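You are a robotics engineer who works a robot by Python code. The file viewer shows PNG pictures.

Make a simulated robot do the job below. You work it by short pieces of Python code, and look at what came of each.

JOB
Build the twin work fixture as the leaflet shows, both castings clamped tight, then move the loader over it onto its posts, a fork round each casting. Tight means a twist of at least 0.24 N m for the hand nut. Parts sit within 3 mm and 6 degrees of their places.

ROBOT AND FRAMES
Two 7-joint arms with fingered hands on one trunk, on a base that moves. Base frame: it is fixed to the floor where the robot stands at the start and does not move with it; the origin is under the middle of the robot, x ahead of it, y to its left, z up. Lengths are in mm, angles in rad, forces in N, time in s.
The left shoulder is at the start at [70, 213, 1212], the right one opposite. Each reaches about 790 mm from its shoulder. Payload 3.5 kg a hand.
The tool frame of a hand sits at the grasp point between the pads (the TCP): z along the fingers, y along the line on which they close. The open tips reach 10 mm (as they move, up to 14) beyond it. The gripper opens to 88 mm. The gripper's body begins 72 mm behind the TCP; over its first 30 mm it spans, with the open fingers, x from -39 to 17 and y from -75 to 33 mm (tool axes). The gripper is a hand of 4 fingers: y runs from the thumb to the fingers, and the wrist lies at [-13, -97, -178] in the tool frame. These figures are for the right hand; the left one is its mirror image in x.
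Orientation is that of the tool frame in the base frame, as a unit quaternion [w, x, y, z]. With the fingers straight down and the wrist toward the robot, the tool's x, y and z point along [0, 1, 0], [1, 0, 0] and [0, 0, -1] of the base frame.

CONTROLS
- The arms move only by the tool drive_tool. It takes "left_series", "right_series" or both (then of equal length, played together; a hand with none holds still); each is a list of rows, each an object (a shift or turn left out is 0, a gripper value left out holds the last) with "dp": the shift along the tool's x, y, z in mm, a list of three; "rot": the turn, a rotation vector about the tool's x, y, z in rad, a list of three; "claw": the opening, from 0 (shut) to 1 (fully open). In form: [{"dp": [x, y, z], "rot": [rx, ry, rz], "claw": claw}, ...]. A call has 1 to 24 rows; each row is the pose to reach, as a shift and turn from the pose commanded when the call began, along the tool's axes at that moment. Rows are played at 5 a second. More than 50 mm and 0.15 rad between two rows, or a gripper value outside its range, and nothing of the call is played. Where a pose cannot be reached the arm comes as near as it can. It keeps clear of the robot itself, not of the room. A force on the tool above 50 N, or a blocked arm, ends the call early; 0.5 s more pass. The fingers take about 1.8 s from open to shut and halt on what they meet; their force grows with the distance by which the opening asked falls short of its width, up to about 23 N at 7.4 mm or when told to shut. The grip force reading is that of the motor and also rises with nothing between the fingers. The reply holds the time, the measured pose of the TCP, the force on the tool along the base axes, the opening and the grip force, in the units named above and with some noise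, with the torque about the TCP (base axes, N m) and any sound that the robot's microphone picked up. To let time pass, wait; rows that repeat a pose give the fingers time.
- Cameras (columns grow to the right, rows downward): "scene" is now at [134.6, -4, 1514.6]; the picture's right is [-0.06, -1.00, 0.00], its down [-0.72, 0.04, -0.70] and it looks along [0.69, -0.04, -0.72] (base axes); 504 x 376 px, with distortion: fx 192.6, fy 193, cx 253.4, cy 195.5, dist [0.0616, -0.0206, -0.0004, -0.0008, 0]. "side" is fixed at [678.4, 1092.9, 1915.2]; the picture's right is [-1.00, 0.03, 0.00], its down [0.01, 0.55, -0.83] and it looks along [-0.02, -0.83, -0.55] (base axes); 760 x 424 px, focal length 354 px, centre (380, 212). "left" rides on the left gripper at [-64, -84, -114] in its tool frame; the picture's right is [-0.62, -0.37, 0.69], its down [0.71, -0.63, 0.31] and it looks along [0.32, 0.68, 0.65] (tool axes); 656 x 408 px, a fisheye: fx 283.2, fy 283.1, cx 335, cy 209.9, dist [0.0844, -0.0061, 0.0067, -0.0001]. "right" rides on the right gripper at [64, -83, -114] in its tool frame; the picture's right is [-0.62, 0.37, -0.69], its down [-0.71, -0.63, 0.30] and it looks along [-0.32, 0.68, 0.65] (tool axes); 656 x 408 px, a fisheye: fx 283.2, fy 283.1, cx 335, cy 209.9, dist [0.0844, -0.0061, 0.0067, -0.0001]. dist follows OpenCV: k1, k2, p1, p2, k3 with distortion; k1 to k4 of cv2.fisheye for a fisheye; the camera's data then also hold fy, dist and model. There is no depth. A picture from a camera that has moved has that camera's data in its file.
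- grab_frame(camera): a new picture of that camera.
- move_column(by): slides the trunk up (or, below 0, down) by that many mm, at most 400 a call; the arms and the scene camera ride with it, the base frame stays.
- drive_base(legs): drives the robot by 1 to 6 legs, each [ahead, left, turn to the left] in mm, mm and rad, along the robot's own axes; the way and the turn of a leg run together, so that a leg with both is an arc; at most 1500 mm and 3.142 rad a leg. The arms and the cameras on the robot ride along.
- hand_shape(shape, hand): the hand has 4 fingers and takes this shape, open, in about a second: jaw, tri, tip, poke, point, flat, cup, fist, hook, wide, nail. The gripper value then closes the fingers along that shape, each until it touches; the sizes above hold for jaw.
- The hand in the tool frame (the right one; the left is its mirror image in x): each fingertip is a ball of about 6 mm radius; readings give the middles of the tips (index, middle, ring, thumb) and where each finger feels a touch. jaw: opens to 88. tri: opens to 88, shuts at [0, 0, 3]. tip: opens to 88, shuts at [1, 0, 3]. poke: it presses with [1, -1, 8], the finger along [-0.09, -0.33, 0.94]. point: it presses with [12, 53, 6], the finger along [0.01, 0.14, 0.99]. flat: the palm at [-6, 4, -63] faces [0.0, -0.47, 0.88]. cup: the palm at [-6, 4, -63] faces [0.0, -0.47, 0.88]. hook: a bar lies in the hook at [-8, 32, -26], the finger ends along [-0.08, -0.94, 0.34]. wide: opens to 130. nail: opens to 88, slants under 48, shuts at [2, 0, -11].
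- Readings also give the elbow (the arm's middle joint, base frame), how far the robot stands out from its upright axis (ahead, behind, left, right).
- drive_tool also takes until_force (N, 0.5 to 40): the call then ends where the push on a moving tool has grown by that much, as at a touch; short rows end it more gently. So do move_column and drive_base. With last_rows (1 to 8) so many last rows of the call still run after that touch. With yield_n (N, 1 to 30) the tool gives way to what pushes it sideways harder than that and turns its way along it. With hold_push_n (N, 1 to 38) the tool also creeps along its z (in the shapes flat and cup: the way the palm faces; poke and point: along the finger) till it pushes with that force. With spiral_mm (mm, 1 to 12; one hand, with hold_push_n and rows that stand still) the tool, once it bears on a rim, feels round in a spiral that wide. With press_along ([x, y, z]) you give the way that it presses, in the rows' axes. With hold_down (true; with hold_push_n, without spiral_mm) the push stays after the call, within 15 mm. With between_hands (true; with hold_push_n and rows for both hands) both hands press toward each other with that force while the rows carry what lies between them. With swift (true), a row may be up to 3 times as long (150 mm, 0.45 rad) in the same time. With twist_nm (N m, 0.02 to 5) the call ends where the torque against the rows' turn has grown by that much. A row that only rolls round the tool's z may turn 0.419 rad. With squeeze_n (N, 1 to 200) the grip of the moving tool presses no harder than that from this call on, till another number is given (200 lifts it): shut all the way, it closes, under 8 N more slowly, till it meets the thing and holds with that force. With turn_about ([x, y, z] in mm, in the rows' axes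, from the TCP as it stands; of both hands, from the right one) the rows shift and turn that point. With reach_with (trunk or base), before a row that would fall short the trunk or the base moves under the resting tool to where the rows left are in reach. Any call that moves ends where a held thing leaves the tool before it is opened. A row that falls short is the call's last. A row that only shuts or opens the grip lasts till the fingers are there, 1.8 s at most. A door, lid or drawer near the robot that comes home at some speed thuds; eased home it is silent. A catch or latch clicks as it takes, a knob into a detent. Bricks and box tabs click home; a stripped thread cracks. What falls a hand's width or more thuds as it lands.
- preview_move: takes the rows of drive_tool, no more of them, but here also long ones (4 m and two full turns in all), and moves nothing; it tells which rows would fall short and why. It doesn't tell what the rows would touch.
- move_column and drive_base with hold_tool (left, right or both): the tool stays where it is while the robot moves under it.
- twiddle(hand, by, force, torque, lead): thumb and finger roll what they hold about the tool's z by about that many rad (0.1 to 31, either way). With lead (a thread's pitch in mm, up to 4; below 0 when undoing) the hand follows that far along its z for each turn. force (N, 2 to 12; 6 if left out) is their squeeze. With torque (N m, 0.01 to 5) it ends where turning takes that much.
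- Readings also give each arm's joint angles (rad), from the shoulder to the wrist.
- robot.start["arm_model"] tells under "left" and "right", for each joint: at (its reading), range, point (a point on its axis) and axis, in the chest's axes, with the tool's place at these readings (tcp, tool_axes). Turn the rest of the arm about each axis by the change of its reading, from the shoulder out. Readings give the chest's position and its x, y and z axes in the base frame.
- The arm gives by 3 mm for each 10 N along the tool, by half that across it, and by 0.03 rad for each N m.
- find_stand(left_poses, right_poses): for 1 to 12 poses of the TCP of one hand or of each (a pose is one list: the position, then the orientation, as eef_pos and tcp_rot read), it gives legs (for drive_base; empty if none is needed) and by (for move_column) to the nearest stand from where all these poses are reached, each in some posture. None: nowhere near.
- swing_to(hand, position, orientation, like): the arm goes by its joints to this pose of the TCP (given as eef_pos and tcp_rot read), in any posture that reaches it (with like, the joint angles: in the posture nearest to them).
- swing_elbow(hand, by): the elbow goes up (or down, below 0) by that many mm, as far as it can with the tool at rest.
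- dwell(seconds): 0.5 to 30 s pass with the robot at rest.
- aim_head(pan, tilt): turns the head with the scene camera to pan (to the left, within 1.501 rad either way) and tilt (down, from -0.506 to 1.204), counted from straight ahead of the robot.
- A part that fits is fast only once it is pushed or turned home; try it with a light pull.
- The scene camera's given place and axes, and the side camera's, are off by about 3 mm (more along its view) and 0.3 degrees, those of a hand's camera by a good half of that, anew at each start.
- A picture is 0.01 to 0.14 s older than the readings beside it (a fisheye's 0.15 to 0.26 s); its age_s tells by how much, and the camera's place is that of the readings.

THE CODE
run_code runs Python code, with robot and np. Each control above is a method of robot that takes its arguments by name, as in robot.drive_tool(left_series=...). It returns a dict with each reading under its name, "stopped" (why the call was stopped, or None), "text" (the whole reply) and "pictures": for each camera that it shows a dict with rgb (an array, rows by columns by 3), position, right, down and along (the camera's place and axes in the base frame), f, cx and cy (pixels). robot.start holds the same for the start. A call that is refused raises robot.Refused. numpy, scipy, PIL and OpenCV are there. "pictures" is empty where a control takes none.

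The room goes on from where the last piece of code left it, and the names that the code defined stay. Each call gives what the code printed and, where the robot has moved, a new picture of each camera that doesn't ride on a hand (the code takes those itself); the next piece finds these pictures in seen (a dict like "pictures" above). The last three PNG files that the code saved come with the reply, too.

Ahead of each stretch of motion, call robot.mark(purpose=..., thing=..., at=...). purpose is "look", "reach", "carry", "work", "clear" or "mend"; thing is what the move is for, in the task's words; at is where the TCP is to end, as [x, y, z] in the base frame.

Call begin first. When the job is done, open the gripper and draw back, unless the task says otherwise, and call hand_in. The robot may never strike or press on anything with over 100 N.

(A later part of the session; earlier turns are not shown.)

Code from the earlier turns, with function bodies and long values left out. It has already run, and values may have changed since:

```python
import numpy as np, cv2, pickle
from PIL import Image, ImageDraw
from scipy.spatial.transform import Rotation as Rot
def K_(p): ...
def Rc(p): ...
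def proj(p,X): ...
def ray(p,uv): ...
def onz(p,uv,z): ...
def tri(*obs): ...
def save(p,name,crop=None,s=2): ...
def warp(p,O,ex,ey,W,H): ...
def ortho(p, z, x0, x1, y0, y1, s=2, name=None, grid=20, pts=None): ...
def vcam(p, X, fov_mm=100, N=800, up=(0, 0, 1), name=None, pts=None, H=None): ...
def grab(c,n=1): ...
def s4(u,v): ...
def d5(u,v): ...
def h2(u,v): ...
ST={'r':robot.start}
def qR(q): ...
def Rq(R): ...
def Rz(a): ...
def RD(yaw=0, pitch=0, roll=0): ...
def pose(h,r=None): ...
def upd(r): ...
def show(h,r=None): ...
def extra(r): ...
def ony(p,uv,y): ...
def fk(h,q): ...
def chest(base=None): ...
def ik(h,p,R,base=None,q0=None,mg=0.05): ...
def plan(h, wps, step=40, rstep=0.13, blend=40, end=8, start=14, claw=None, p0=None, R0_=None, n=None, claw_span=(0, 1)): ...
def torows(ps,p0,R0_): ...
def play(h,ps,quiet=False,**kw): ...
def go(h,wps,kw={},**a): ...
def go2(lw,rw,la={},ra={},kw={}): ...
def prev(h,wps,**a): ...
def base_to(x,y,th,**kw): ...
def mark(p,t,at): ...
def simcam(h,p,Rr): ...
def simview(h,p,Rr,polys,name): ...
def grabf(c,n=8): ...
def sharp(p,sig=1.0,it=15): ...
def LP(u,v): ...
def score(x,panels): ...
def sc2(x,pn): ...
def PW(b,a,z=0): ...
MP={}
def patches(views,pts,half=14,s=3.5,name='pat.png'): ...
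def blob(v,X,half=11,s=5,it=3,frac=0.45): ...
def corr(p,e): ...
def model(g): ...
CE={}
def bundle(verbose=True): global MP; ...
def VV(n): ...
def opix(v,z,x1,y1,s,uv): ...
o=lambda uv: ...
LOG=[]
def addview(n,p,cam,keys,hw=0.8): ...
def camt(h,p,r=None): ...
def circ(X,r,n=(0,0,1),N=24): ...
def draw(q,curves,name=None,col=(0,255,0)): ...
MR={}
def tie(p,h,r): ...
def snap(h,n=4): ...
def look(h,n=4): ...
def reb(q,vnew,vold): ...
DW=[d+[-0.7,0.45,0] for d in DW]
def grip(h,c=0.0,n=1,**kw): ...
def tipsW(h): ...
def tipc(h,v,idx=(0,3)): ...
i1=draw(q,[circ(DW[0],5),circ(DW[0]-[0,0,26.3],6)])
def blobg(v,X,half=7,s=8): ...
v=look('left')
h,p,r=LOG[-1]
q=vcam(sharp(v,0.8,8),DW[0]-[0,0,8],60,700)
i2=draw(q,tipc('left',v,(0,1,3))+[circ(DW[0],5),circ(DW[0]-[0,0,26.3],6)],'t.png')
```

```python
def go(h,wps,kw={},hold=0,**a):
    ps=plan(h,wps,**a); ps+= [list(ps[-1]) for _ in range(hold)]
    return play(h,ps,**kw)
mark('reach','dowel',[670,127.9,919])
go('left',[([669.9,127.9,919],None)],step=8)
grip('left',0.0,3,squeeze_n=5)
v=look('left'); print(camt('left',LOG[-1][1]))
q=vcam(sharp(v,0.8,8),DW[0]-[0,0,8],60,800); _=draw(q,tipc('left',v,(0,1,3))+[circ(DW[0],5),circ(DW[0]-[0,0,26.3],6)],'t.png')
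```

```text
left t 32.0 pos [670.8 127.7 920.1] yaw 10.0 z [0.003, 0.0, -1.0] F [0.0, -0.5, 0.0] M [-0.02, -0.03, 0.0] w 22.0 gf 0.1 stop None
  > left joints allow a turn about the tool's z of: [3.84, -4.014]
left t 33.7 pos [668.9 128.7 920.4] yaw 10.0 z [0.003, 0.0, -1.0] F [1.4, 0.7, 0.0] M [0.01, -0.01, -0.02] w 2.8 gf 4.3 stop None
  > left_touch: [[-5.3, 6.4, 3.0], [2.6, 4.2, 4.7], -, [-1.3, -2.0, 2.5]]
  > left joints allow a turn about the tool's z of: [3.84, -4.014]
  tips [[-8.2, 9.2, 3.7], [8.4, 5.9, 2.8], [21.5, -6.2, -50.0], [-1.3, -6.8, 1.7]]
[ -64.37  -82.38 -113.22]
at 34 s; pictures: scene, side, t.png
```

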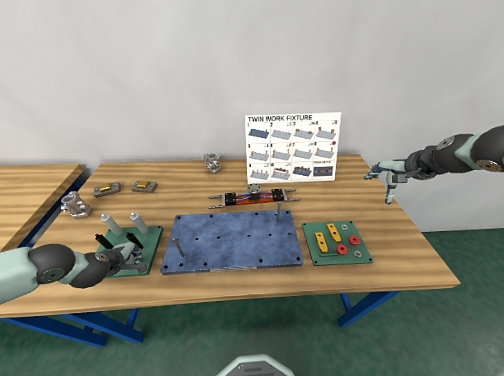

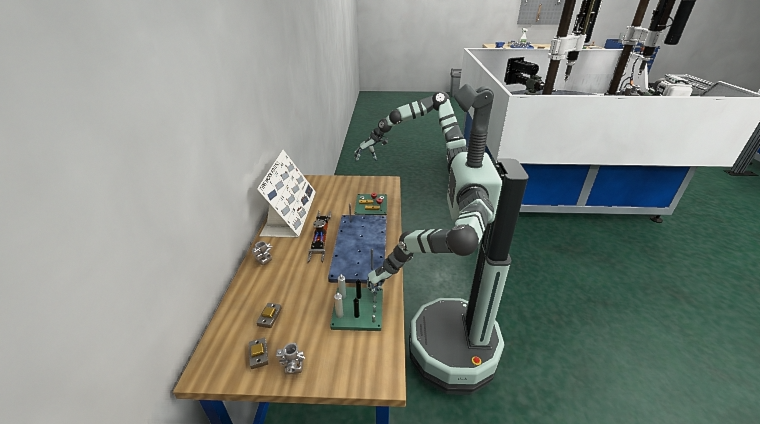

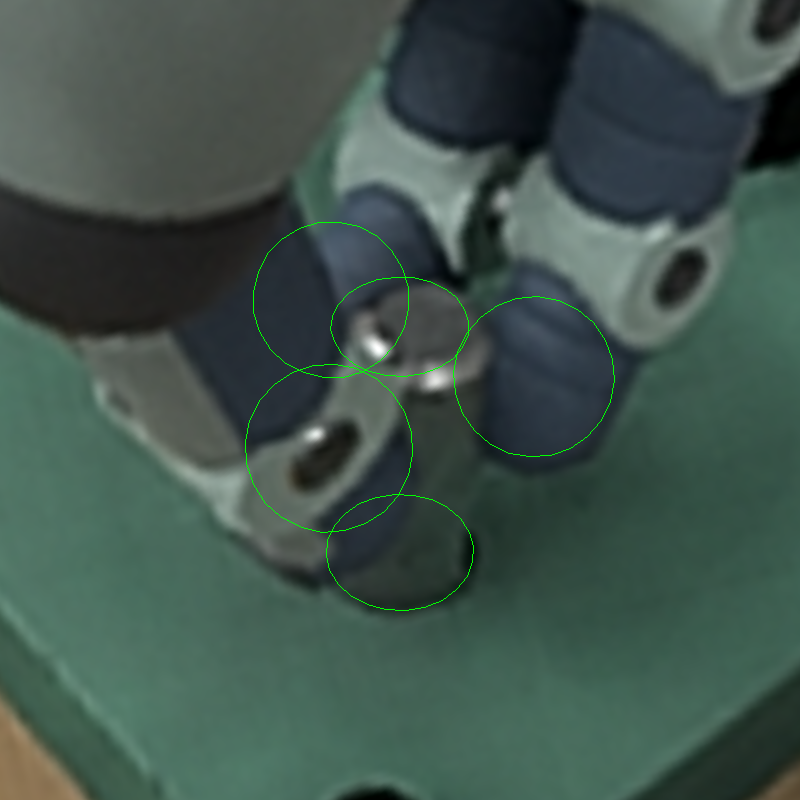

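```python
e,Rr=pose('left')
mark('carry','dowel',e+[0,0,28])
go('left',[(e+[0,0,28],None)],step=8,hold=2)
print(ST['r']['left_fingertips'])
v=look('left'); e,Rr=pose('left')
def T(h,x,v=None):
    e,Rr=(v['eef'],v['Rt']) if v is not None else pose(h); return e+np.asarray(x,float)@Rr.T
q=vcam(sharp(v,0.8,8),T('left',[0,0,15]),70,900)
_=draw(q,[circ(T('left',[-1.6,2.8,z]),5) for z in (-3,25,30,35)],'t.png')
save(grabf('side',4),'s.png',(340,250,410,310),12)
```

```text
left t 35.1 pos [668.1 129.  949.2] yaw 10.0 z [0.003, 0.0, -1.0] F [0.1, -0.2, -0.2] M [0.02, 0.01, 0.0] w 1.5 gf 3.5 stop None
  > left_touch: [[-4.2, 6.1, 2.9], [3.6, 3.3, 4.4], -, [-0.8, -2.2, 2.9]]
  > left joints allow a turn about the tool's z of: [3.84, -4.014]
[[-8.2, 9.2, 3.7], [8.4, 5.9, 2.8], [20.9, -4.9, -51.3], [-0.7, -6.8, 2.8]]
at 35 s; pictures: scene, side, t.png, s.png
```

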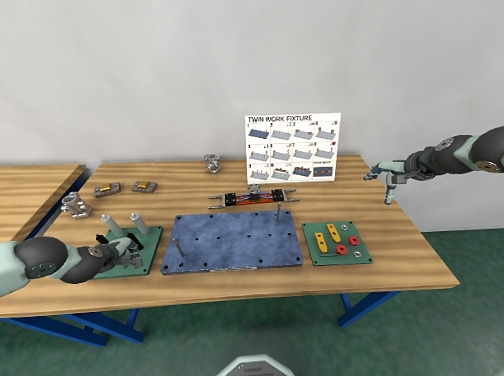

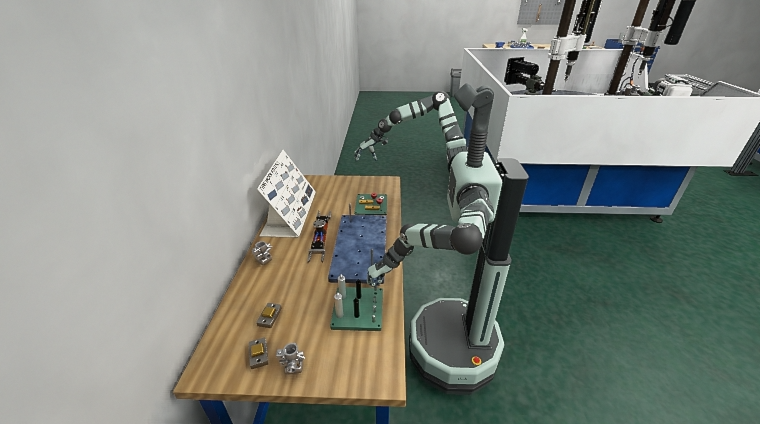

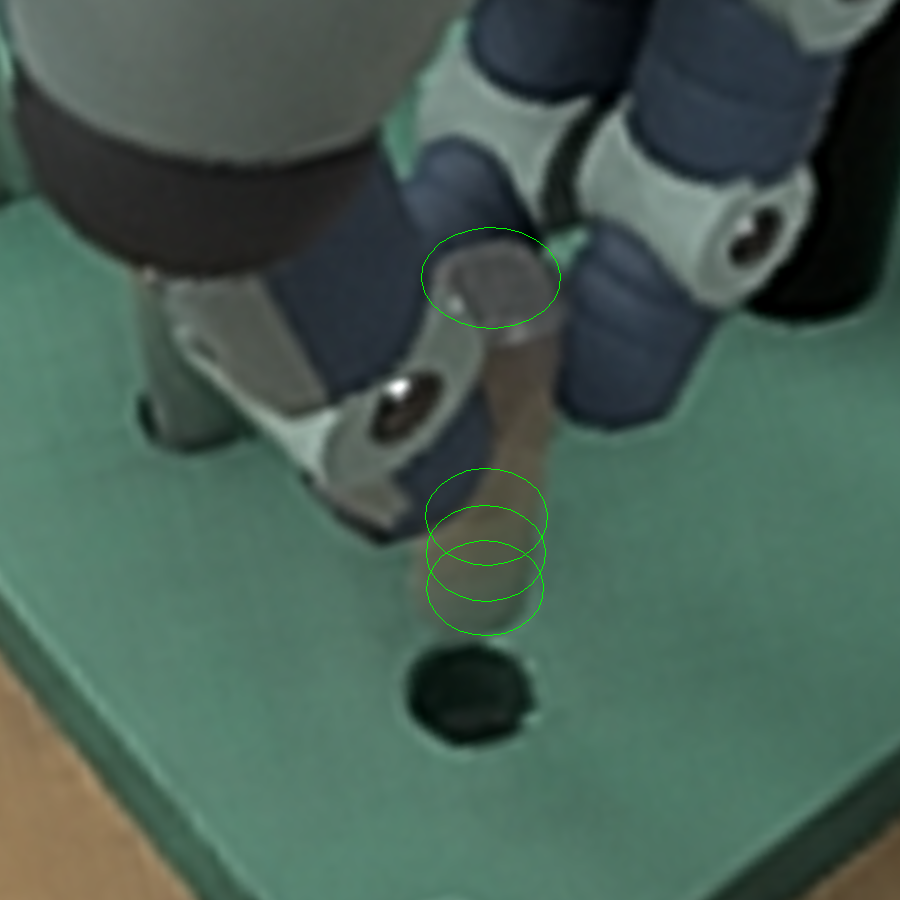

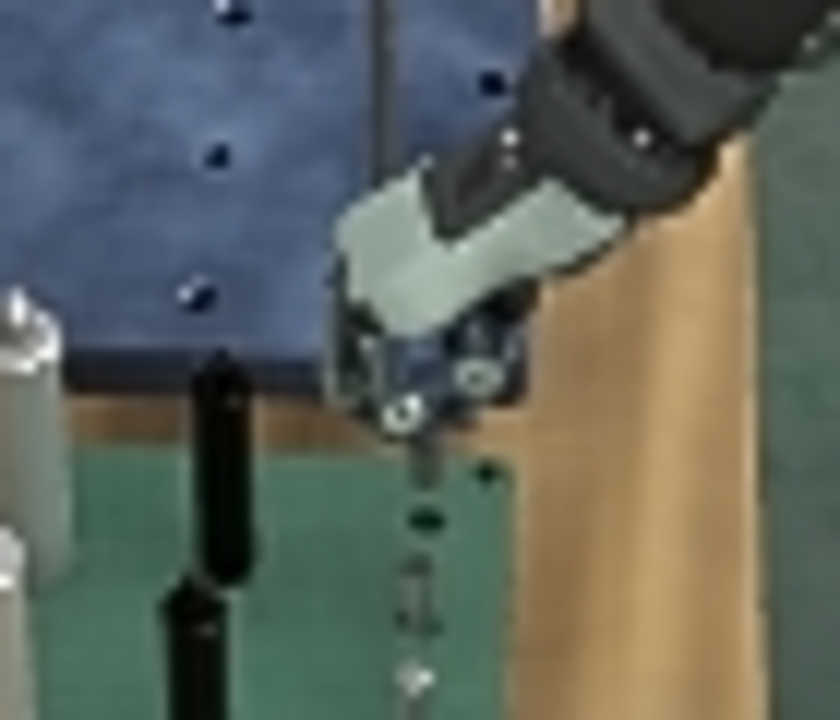

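```python
H={k:PW(*MP[k]) for k in MP}; print({k:H[k] for k in ['H0','H1','H2','H3','H4','H5','K0','K1']})
Rt=RD(0); tgt=H['H0']+[0,0,9]-Rt@np.array([-0.3,2,37])
mark('carry','dowel',tgt)
go('left',[([675,85,958],RD(6)),([tgt[0]-10,tgt[1]+10,958],Rt),(tgt,Rt)],step=22,hold=2)
v=look('left',6); vs=corr(grabf('side',8),CE['side'])
def ax(h,v,p0,p1,r,zs=(0,1)): 
    a_,b_=T(h,p0,v),T(h,p1,v); return [circ(a_+(b_-a_)*s,r,b_-a_) for s in zs]
cv_=ax('left',v,[-1.6,2.8,-2],[0,2,37],5)+[circ(H['H0'],5.2),circ(H['H0'],6.5)]
q=vcam(sharp(v,0.8,8),T('left',[0,0,22]),60,800); q2=vcam(vs,T('left',[0,0,22]),100,800)
Image.fromarray(np.hstack([draw(q,cv_),draw(q2,cv_)])).save('t.png'); save(v,'l.png')
```

```text
{'H0': array([747.62,  28.85, 902.12]), 'H1': array([743.33, -43.26, 902.12]), 'H2': array([ 738.72, -120.57,  902.12]), 'H3': array([ 732.22, -229.74,  902.12]), 'H4': array([ 727.62, -307.05,  902.12]), 'H5': array([ 723.32, -379.16,  902.12]), 'K0': array([653.16,  -1.71, 902.12]), 'K1': array([ 817.79, -348.6 ,  902.12])}
left t 37.9 pos [746.8  29.9 946.2] yaw -0.3 z [0.0, 0.003, -1.0] F [0.3, -0.1, -0.5] M [-0.03, -0.01, 0.0] w 4.1 gf 3.1 stop None
  > left_touch: [[-5.3, 6.2, 4.0], [2.8, 3.8, 4.2], -, [-0.3, -2.7, 2.4]]
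  > left joints allow a turn about the tool's z of: [4.014, -4.014]
at 38 s; pictures: scene, side, t.png, l.png
```

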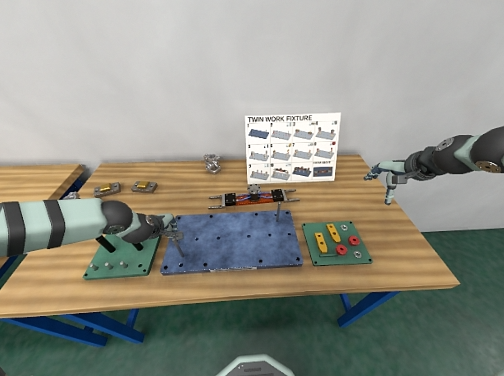

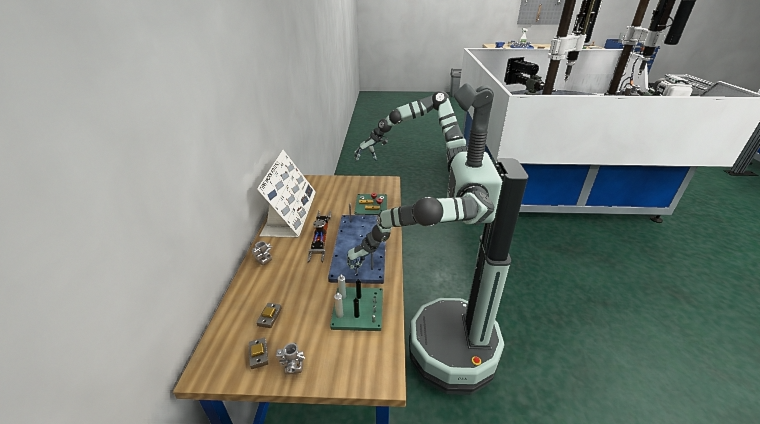

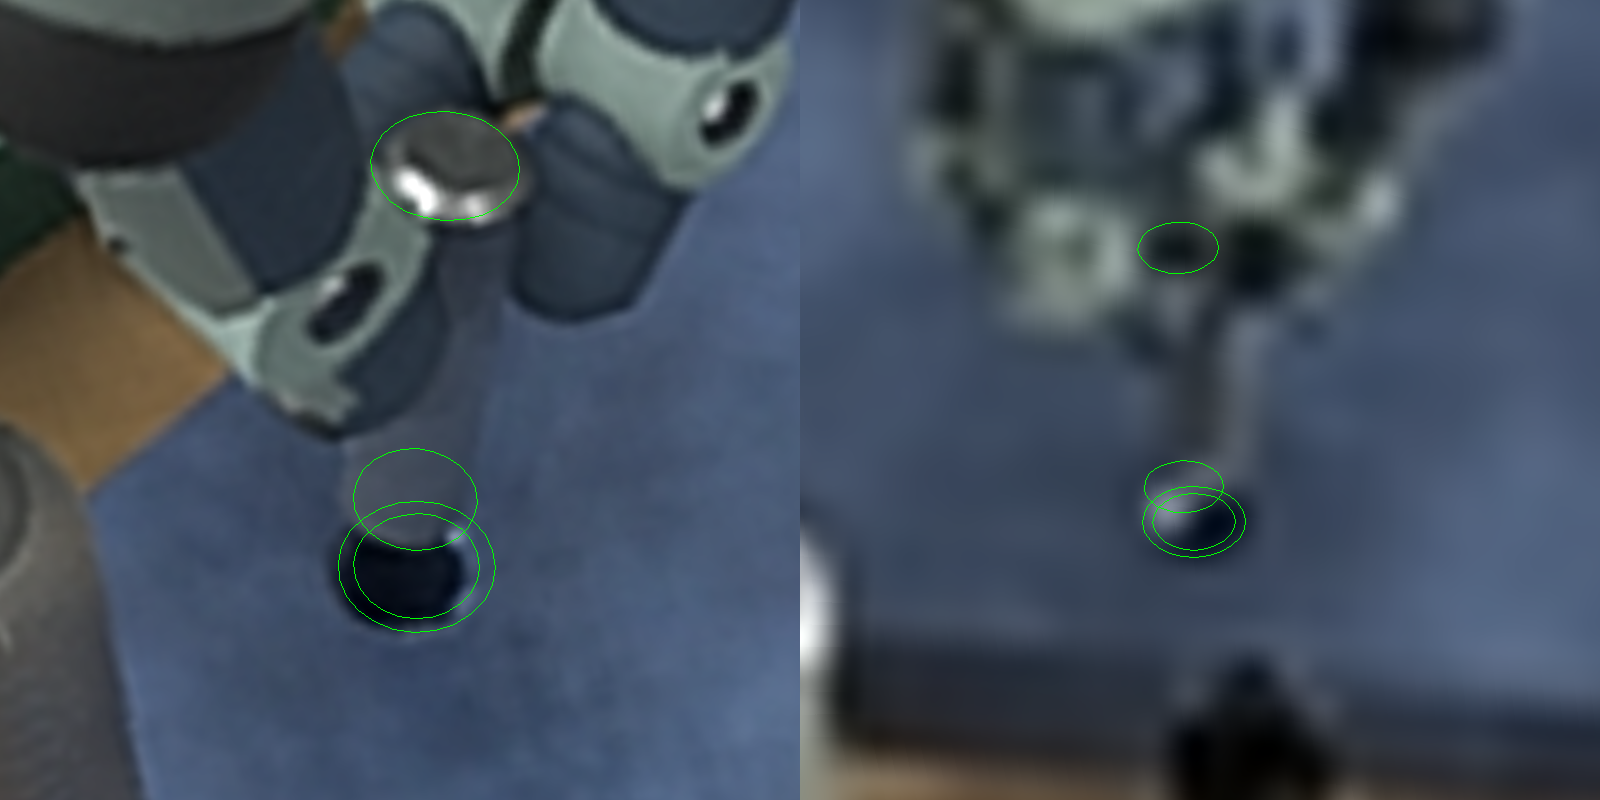

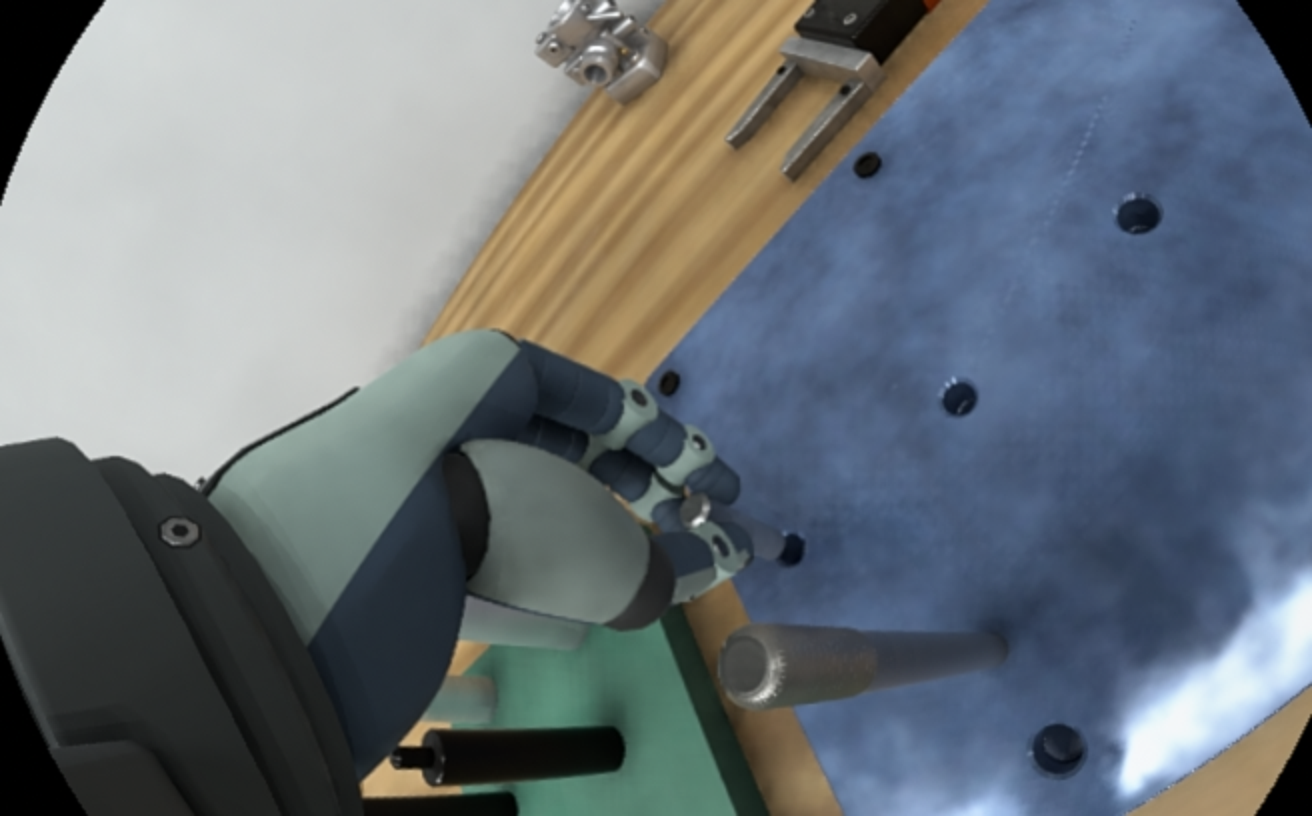

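```python
def ontool(v,q,uv,z):
    # point of the pixel ray at tool height z, in the tool frame
    o=v['Rt'].T@(q['position']-v['eef']); d=v['Rt'].T@ray(q,uv)[0]; return o+d*(z-o[2])/d[2]
top=ontool(v,q,(452,170),-2); bot=ontool(v,q,(404,497),37); hole=onz(q,(406,570),902.1); print(top,bot,hole)
def upright(Rcur,top,bot,gain=1.0):
    a=Rcur@(bot-top); a/=np.linalg.norm(a); w=np.cross(a,[0,0,-1.]); s=np.linalg.norm(w)
    return Rot.from_rotvec(gain*w/max(s,1e-9)*np.arcsin(s)).as_matrix()@Rcur, np.degrees(np.arcsin(s))
Rn,ang=upright(v['Rt'],top,bot); print(ang)
p1=hole+[0,0,2.5]-Rn@bot
mark('carry','dowel',p1-[0,0,20])
go('left',[(p1,Rn)],step=6,rstep=0.03,hold=2)
v=look('left',6); q=vcam(sharp(v,0.8,8),T('left',[0,0,22]),60,800)
_=draw(q,ax('left',v,top,bot,5)+[circ(hole,6.5)],'t.png'); print(T('left',bot))
```

```text
[-2.22  2.72 -2.  ] [ 0.82  1.58 37.  ] [746.71  29.27 902.1 ]
4.8887140231291655
left t 39.0 pos [744.5  30.5 942.9] yaw -0.3 z [0.029, -0.081, -0.996] F [1.3, -0.1, 0.2] M [0.02, -0.01, -0.04] w 4.1 gf 3.9 stop None
  > left_touch: [[-5.2, 5.8, 3.1], [3.0, 3.8, 4.3], -, [-0.9, -1.7, 1.6]]
  > left joints allow a turn about the tool's z of: [4.014, -4.014]
[747.17  28.32 906.02]
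at 39 s; pictures: scene, side, t.png
```

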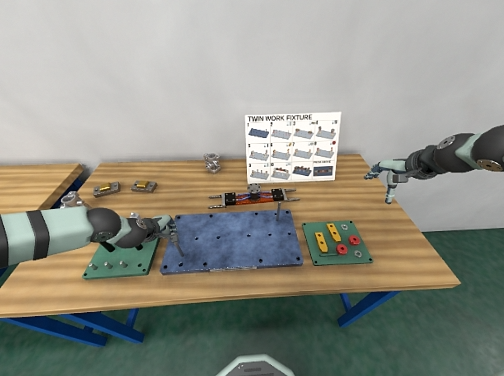

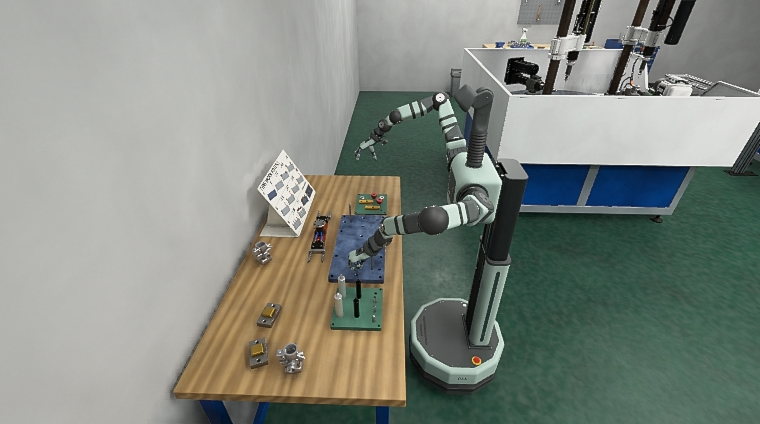

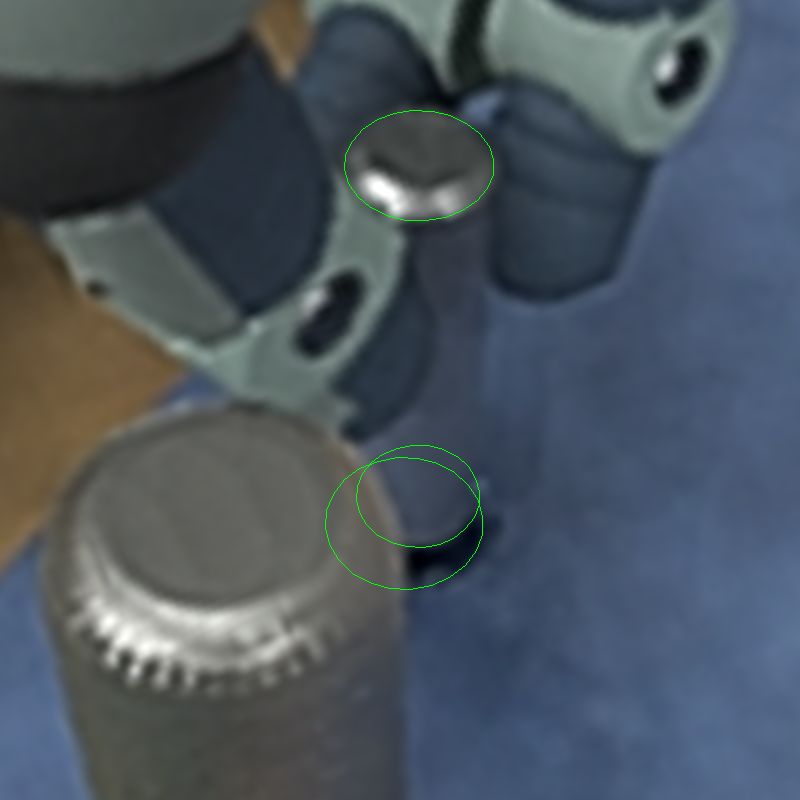

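```python
e,Rr=pose('left')
go('left',[(e+[0,0,-24],None)],step=3,kw=dict(until_force=3))
print(ST['r']['left_fingertips'],T('left',bot))
v=look('left',6); q=vcam(sharp(v,0.8,8),T('left',[0,0,15]),60,800)
_=draw(q,ax('left',v,top,bot,5)+[circ(H['H0'],6.5)],'t.png')
```

```text
left t 41.7 pos [744.9  31.9 918.5] yaw -0.2 z [0.029, -0.081, -0.996] F [1.5, 1.0, 0.1] M [0.02, -0.02, 0.0] w 2.4 gf 4.7 stop stopped in row 8 (left hand): the force on the tool changed by as much as was asked; the commanded pose now lies on the row's line, as far along as the tool got
  > left_touch: [[-5.3, 5.9, 3.2], [3.5, 3.7, 7.2], -, [-0.9, -2.7, 2.4]]
  > left joints allow a turn about the tool's z of: [4.014, -4.014]
  > stopped in row 8 (left hand): the force on the tool changed by as much as was asked; the commanded pose now lies on the row's line, as far along as the tool got
[[-7.5, 9.2, 2.5], [8.0, 5.9, 4.7], [21.2, -4.4, -53.5], [-1.8, -7.8, 2.0]] [747.58  29.73 881.62]
at 42 s; pictures: scene, side, t.png
```

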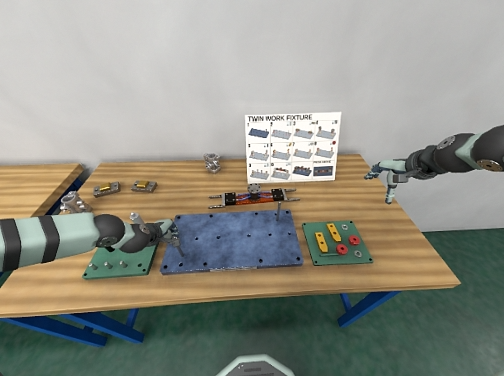

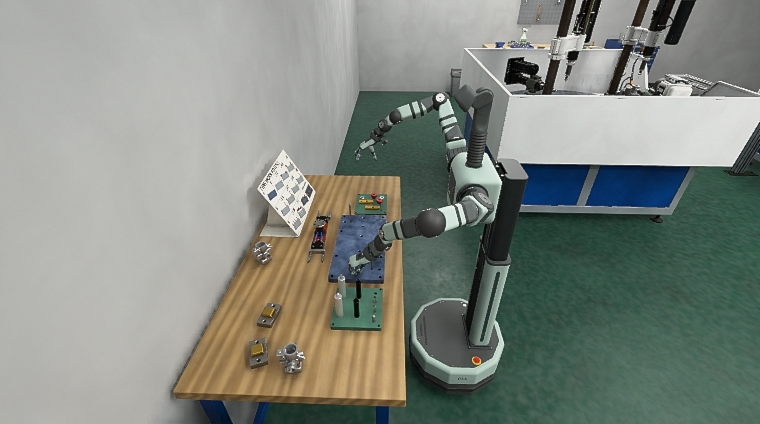

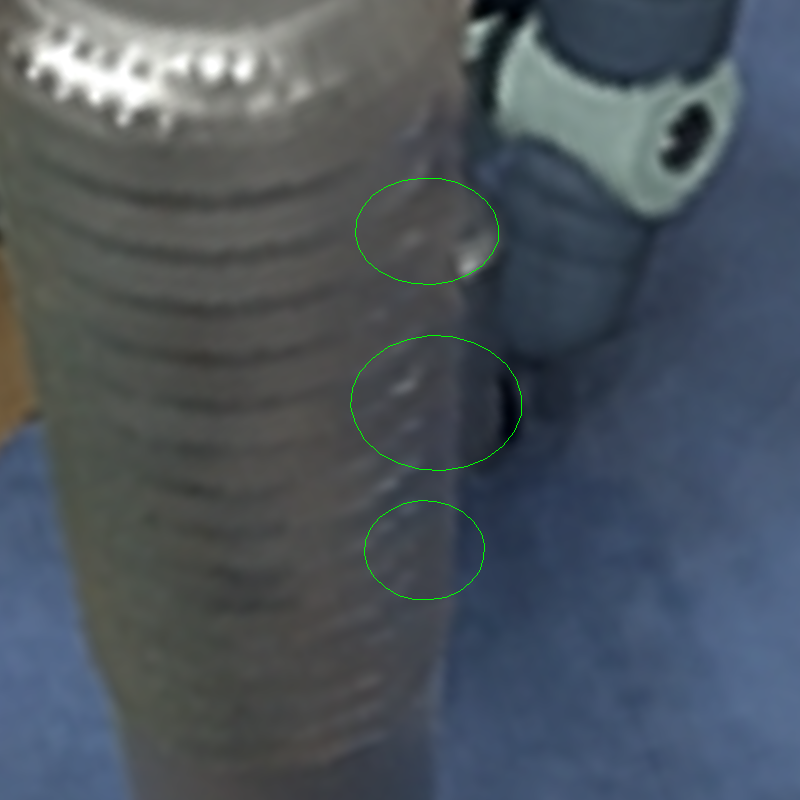

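```python
e,Rr=pose('left')
mark('work','dowel',e+[0,0,-2])
go('left',[(e+[0,0,-3],None)],step=1.5,hold=2,kw=dict(until_force=5))
print(ST['r']['left_fingertips'],ST['r'].get('left_mean force'))
v=look('left',6); q=vcam(sharp(v,0.8,8),T('left',[0,0,15]),60,800)
_=draw(q,ax('left',v,top,bot,5)+[circ(H['H0'],6.5)],'t.png')
```

```text
left t 42.7 pos [744.6  31.6 919.3] yaw 0.0 z [0.037, -0.082, -0.996] F [2.2, 3.1, 3.1] M [0.07, -0.05, -0.01] w 2.8 gf 4.8 stop None
  > left_touch: [[-4.6, 6.1, 3.4], [4.1, 3.9, 9.0], -, [-0.3, -2.0, 2.2]]
  > left joints allow a turn about the tool's z of: [4.014, -4.014]
[[-7.5, 9.2, 2.5], [7.4, 6.0, 3.3], [21.4, -3.9, -53.9], [-1.8, -7.8, 2.0]] [1.72, 2.29, 3.26]
at 43 s; pictures: scene, side, t.png
```

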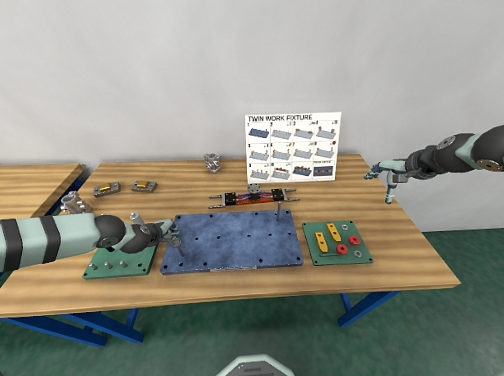

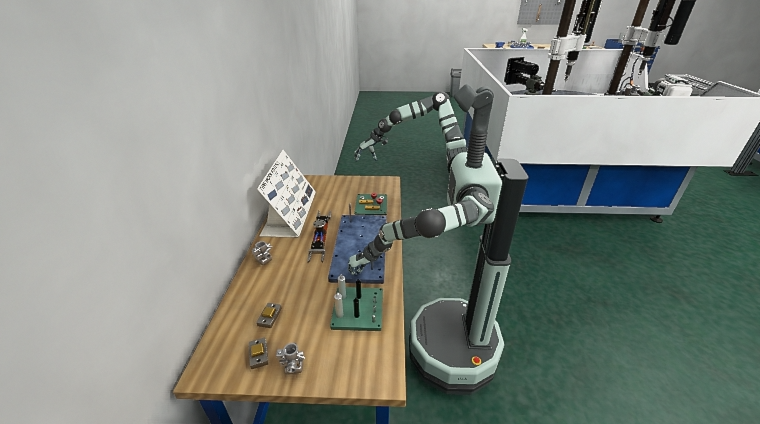

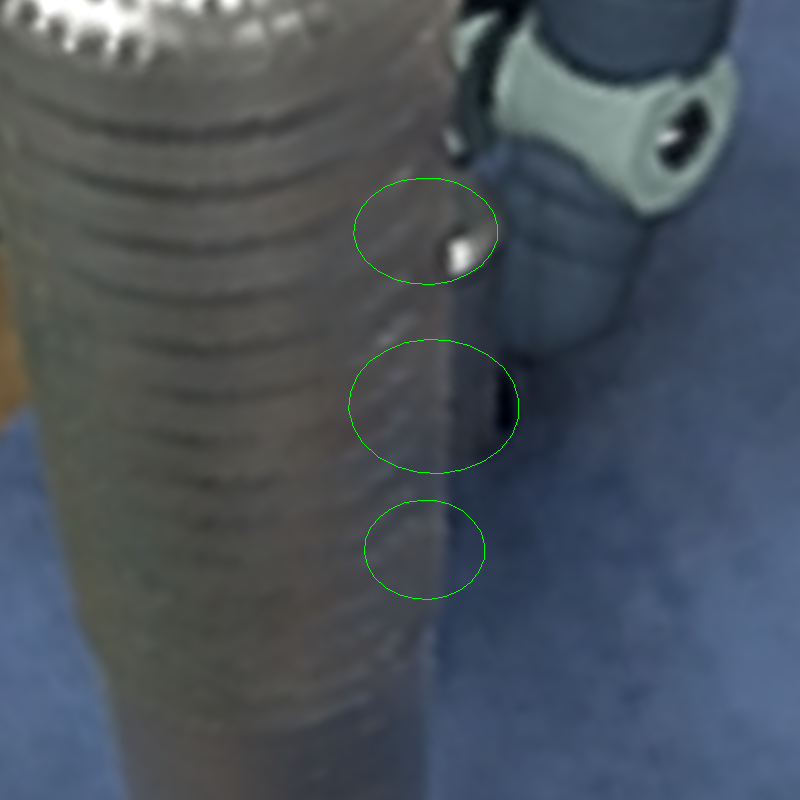

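```python
def pick_dowel(d,via,yaw=10):
    Rt=RD(yaw); g=d-Rt@np.array([-0.8,2.2,0]); g[2]=920
    mark('reach','dowel',g)
    go('left',via+[(g+[-4,0,60],Rt),(g+[0,0,18],Rt)],step=36,claw=0.27,hold=1)
    go('left',[(g,Rt)],step=10)
    r=grip('left',0.0,2,squeeze_n=5); return r
e,Rr=pose('left'); mark('clear','dowel',e+[0,0,40])
grip('left',0.27,1)
go('left',[(e+[0,0,42],RD(0))],step=20,hold=2)
v=look('left',6); q=vcam(sharp(v,0.8,8),H['H0']+[0,0,10],60,700)
i1=draw(q,[circ(H['H0']+[0,0,z],5) for z in (0,20)])
pick_dowel(DW[1],[([715,80,1010],RD(5)),([668,150,1010],RD(10))])
v=look('left',4); q=vcam(sharp(v,0.8,8),DW[1]-[0,0,8],60,700); i2=draw(q,[circ(DW[1],5),circ(DW[1]-[0,0,26.3],6)])
Image.fromarray(np.hstack([i1,i2])).save('t.png')
```

```text
left t 44.7 pos [744.5  31.4 919.6] yaw -0.0 z [0.032, -0.081, -0.996] F [-0.8, 0.1, 0.6] M [0.0, 0.0, -0.02] w 23.9 gf 0.0 stop None
  > left joints allow a turn about the tool's z of: [4.014, -4.014]
  tips [[-7.5, 18.5, 3.6], [8.0, 17.9, 2.8], [21.1, -6.1, -47.7], [0.8, -18.0, 2.4]]
left t 46.0 pos [742.7  29.3 959. ] yaw -0.1 z [0.001, -0.001, -1.0] F [-0.5, 0.2, 0.1] M [-0.01, 0.01, 0.03] w 23.9 gf 0.0 stop None
  > left joints allow a turn about the tool's z of: [4.014, -4.014]
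left t 49.2 pos [672.  172.9 937.8] yaw 10.0 z [-0.002, 0.007, -1.0] F [-0.3, 0.5, -0.2] M [0.01, 0.03, 0.0] w 23.9 gf 0.0 stop None
  > left joints allow a turn about the tool's z of: [3.84, -4.189]
left t 50.1 pos [671.9 173.  919.9] yaw 10.0 z [0.002, -0.004, -1.0] F [0.4, 0.3, -0.2] M [-0.03, 0.0, 0.02] w 23.9 gf 0.1 stop None
  > left joints allow a turn about the tool's z of: [3.84, -4.189]
left t 51.8 pos [672.2 172.9 919.4] yaw 10.0 z [0.002, -0.004, -1.0] F [-0.4, -1.4, -0.6] M [-0.02, -0.03, 0.02] w 0.0 gf 2.8 stop None
  > left_touch: [[-3.1, 0.2, 2.6], [5.0, 4.2, 4.3], -, [1.2, -5.0, 2.3]]
  > left joints allow a turn about the tool's z of: [3.84, -4.189]
  tips [[-6.9, 0.8, 2.6], [8.3, 6.6, 3.9], [20.7, -6.0, -51.3], [-0.5, -8.8, 3.1]]
at 52 s; pictures: scene, side, t.png
```

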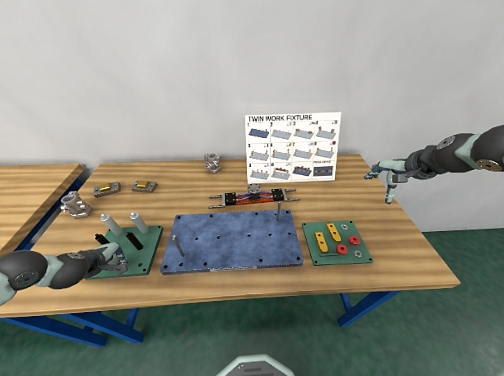

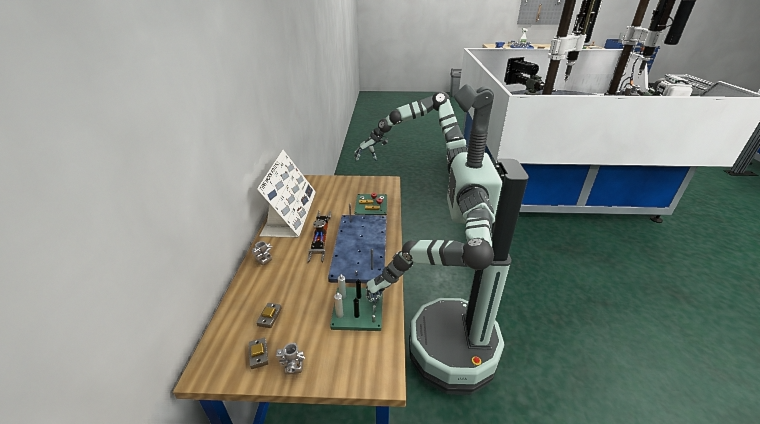

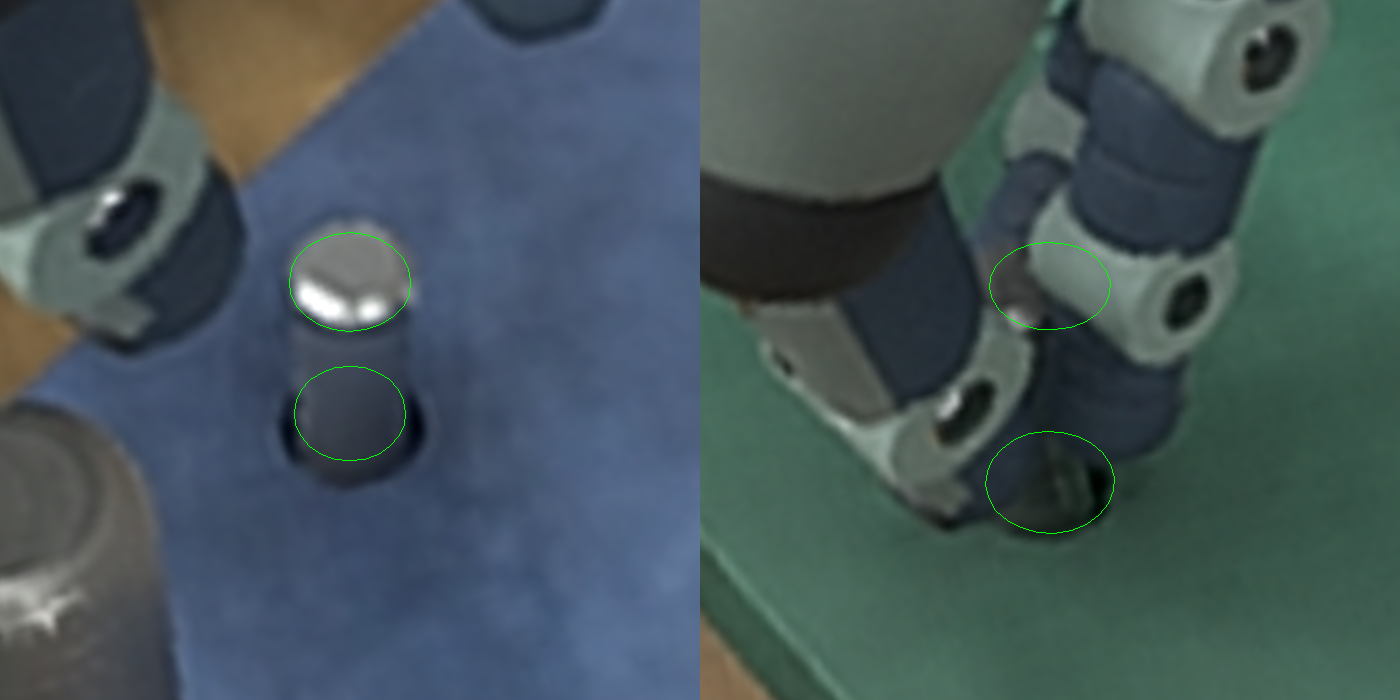

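```python
e,Rr=pose('left')
mark('carry','dowel',e+[0,0,28])
go('left',[(e+[0,0,26],None)],step=8,hold=2)
print(ST['r']['left_fingertips'])
v=look('left')
q=vcam(sharp(v,0.8,8),T('left',[0,0,22]),60,800)
_=draw(q,ax('left',v,[2,0,-3],[2,0,36],5),'t.png')
```

```text
left t 53.4 pos [672.9 173.5 945.7] yaw 10.0 z [0.002, -0.004, -1.0] F [0.5, -0.6, -1.0] M [0.0, -0.06, -0.01] w 0.0 gf 3.7 stop None
  > left_touch: [[-2.7, 1.0, 3.4], [5.2, 3.6, 4.4], -, [0.6, -3.2, 2.1]]
  > left joints allow a turn about the tool's z of: [3.665, -4.189]
[[-7.6, 2.4, 2.9], [8.3, 6.6, 3.9], [21.1, -5.0, -50.8], [-0.3, -8.9, 2.0]]
at 53 s; pictures: scene, side, t.png
```

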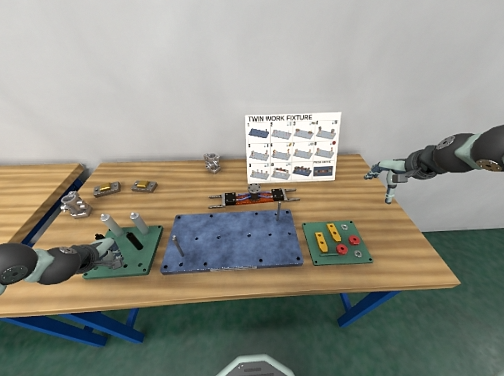

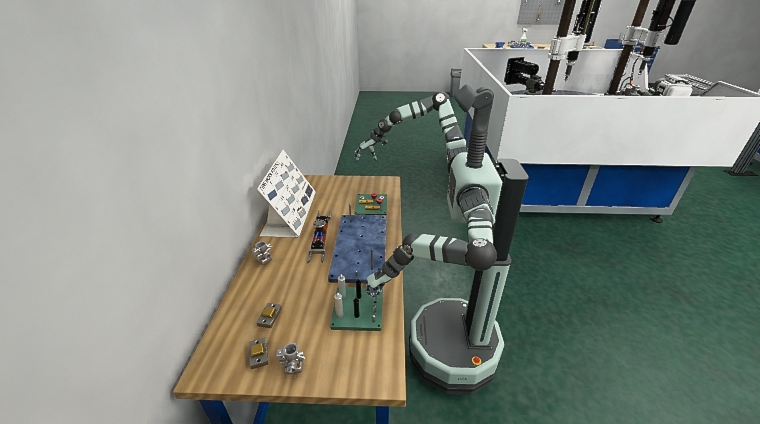

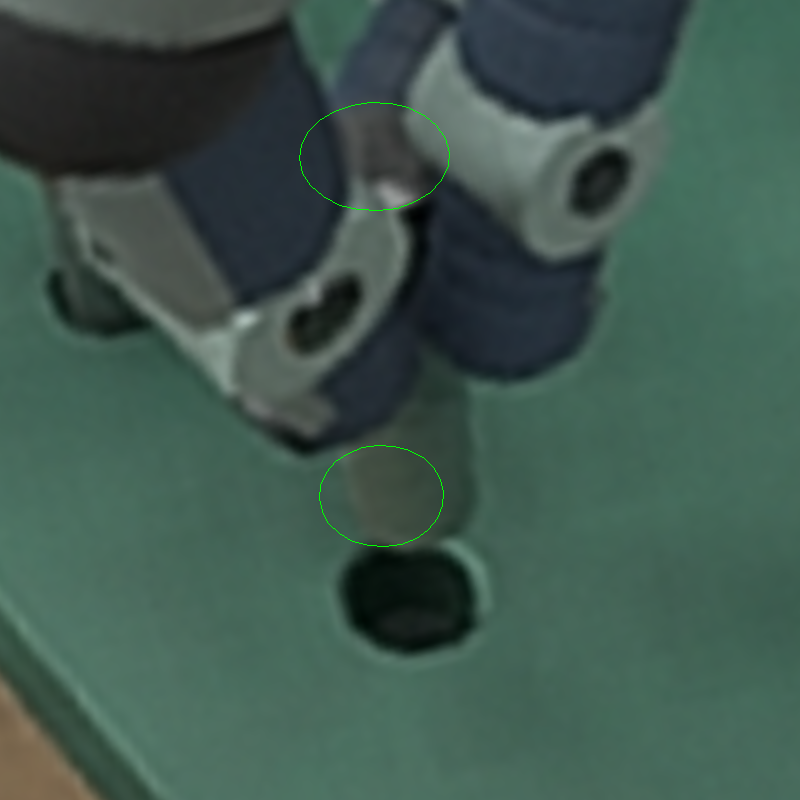

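```python
top=ontool(v,q,(385,152),-3); bot=ontool(v,q,(413,497),36.3); print(top,bot)
def carry_dowel(k,yaw,top,bot,via,gap=4.5):
    Rn,ang=upright(RD(yaw),top,bot); hole=H[k]+[-0.5,0.2,0]; p1=hole+[0,0,gap]-Rn@bot; print('tilt',ang)
    mark('carry','dowel',p1-[0,0,23])
    go('left',via+[(p1+[3,0,70],Rn),(p1,Rn)],step=34,hold=2,blend=45,end=5)
    v=look('left',6); q=vcam(sharp(v,0.8,8),T('left',[0,0,22]),60,800)
    im=draw(q,ax('left',v,top,bot,5)+[circ(hole,6.3)],'t.png'); print('end',T('left',bot,v),'hole',hole); return v,q,im
e,Rr=pose('left')
v,q,im=carry_dowel('H1',25,top,bot,[([670,165,1060],RD(12)),([745,-20,1060],RD(25))])
save(v,'l.png')
```

```text
[ 1.65  0.69 -3.  ] [ 0.03  1.56 36.3 ]
tilt 2.678107271270659
left t 57.7 pos [742.1 -45.  942.6] yaw 25.0 z [-0.036, 0.025, -0.999] F [-0.8, -0.2, -0.4] M [0.0, -0.01, 0.01] w 0.0 gf 3.3 stop None
  > left_touch: [[-1.2, -0.1, 3.5], [5.4, 4.1, 3.2], -, [1.4, -4.7, 2.2]]
  > left joints allow a turn about the tool's z of: [4.538, -1.571]
end [742.16 -43.37 906.3 ] hole [742.83 -43.06 902.12]
at 58 s; pictures: scene, side, t.png, l.png
```

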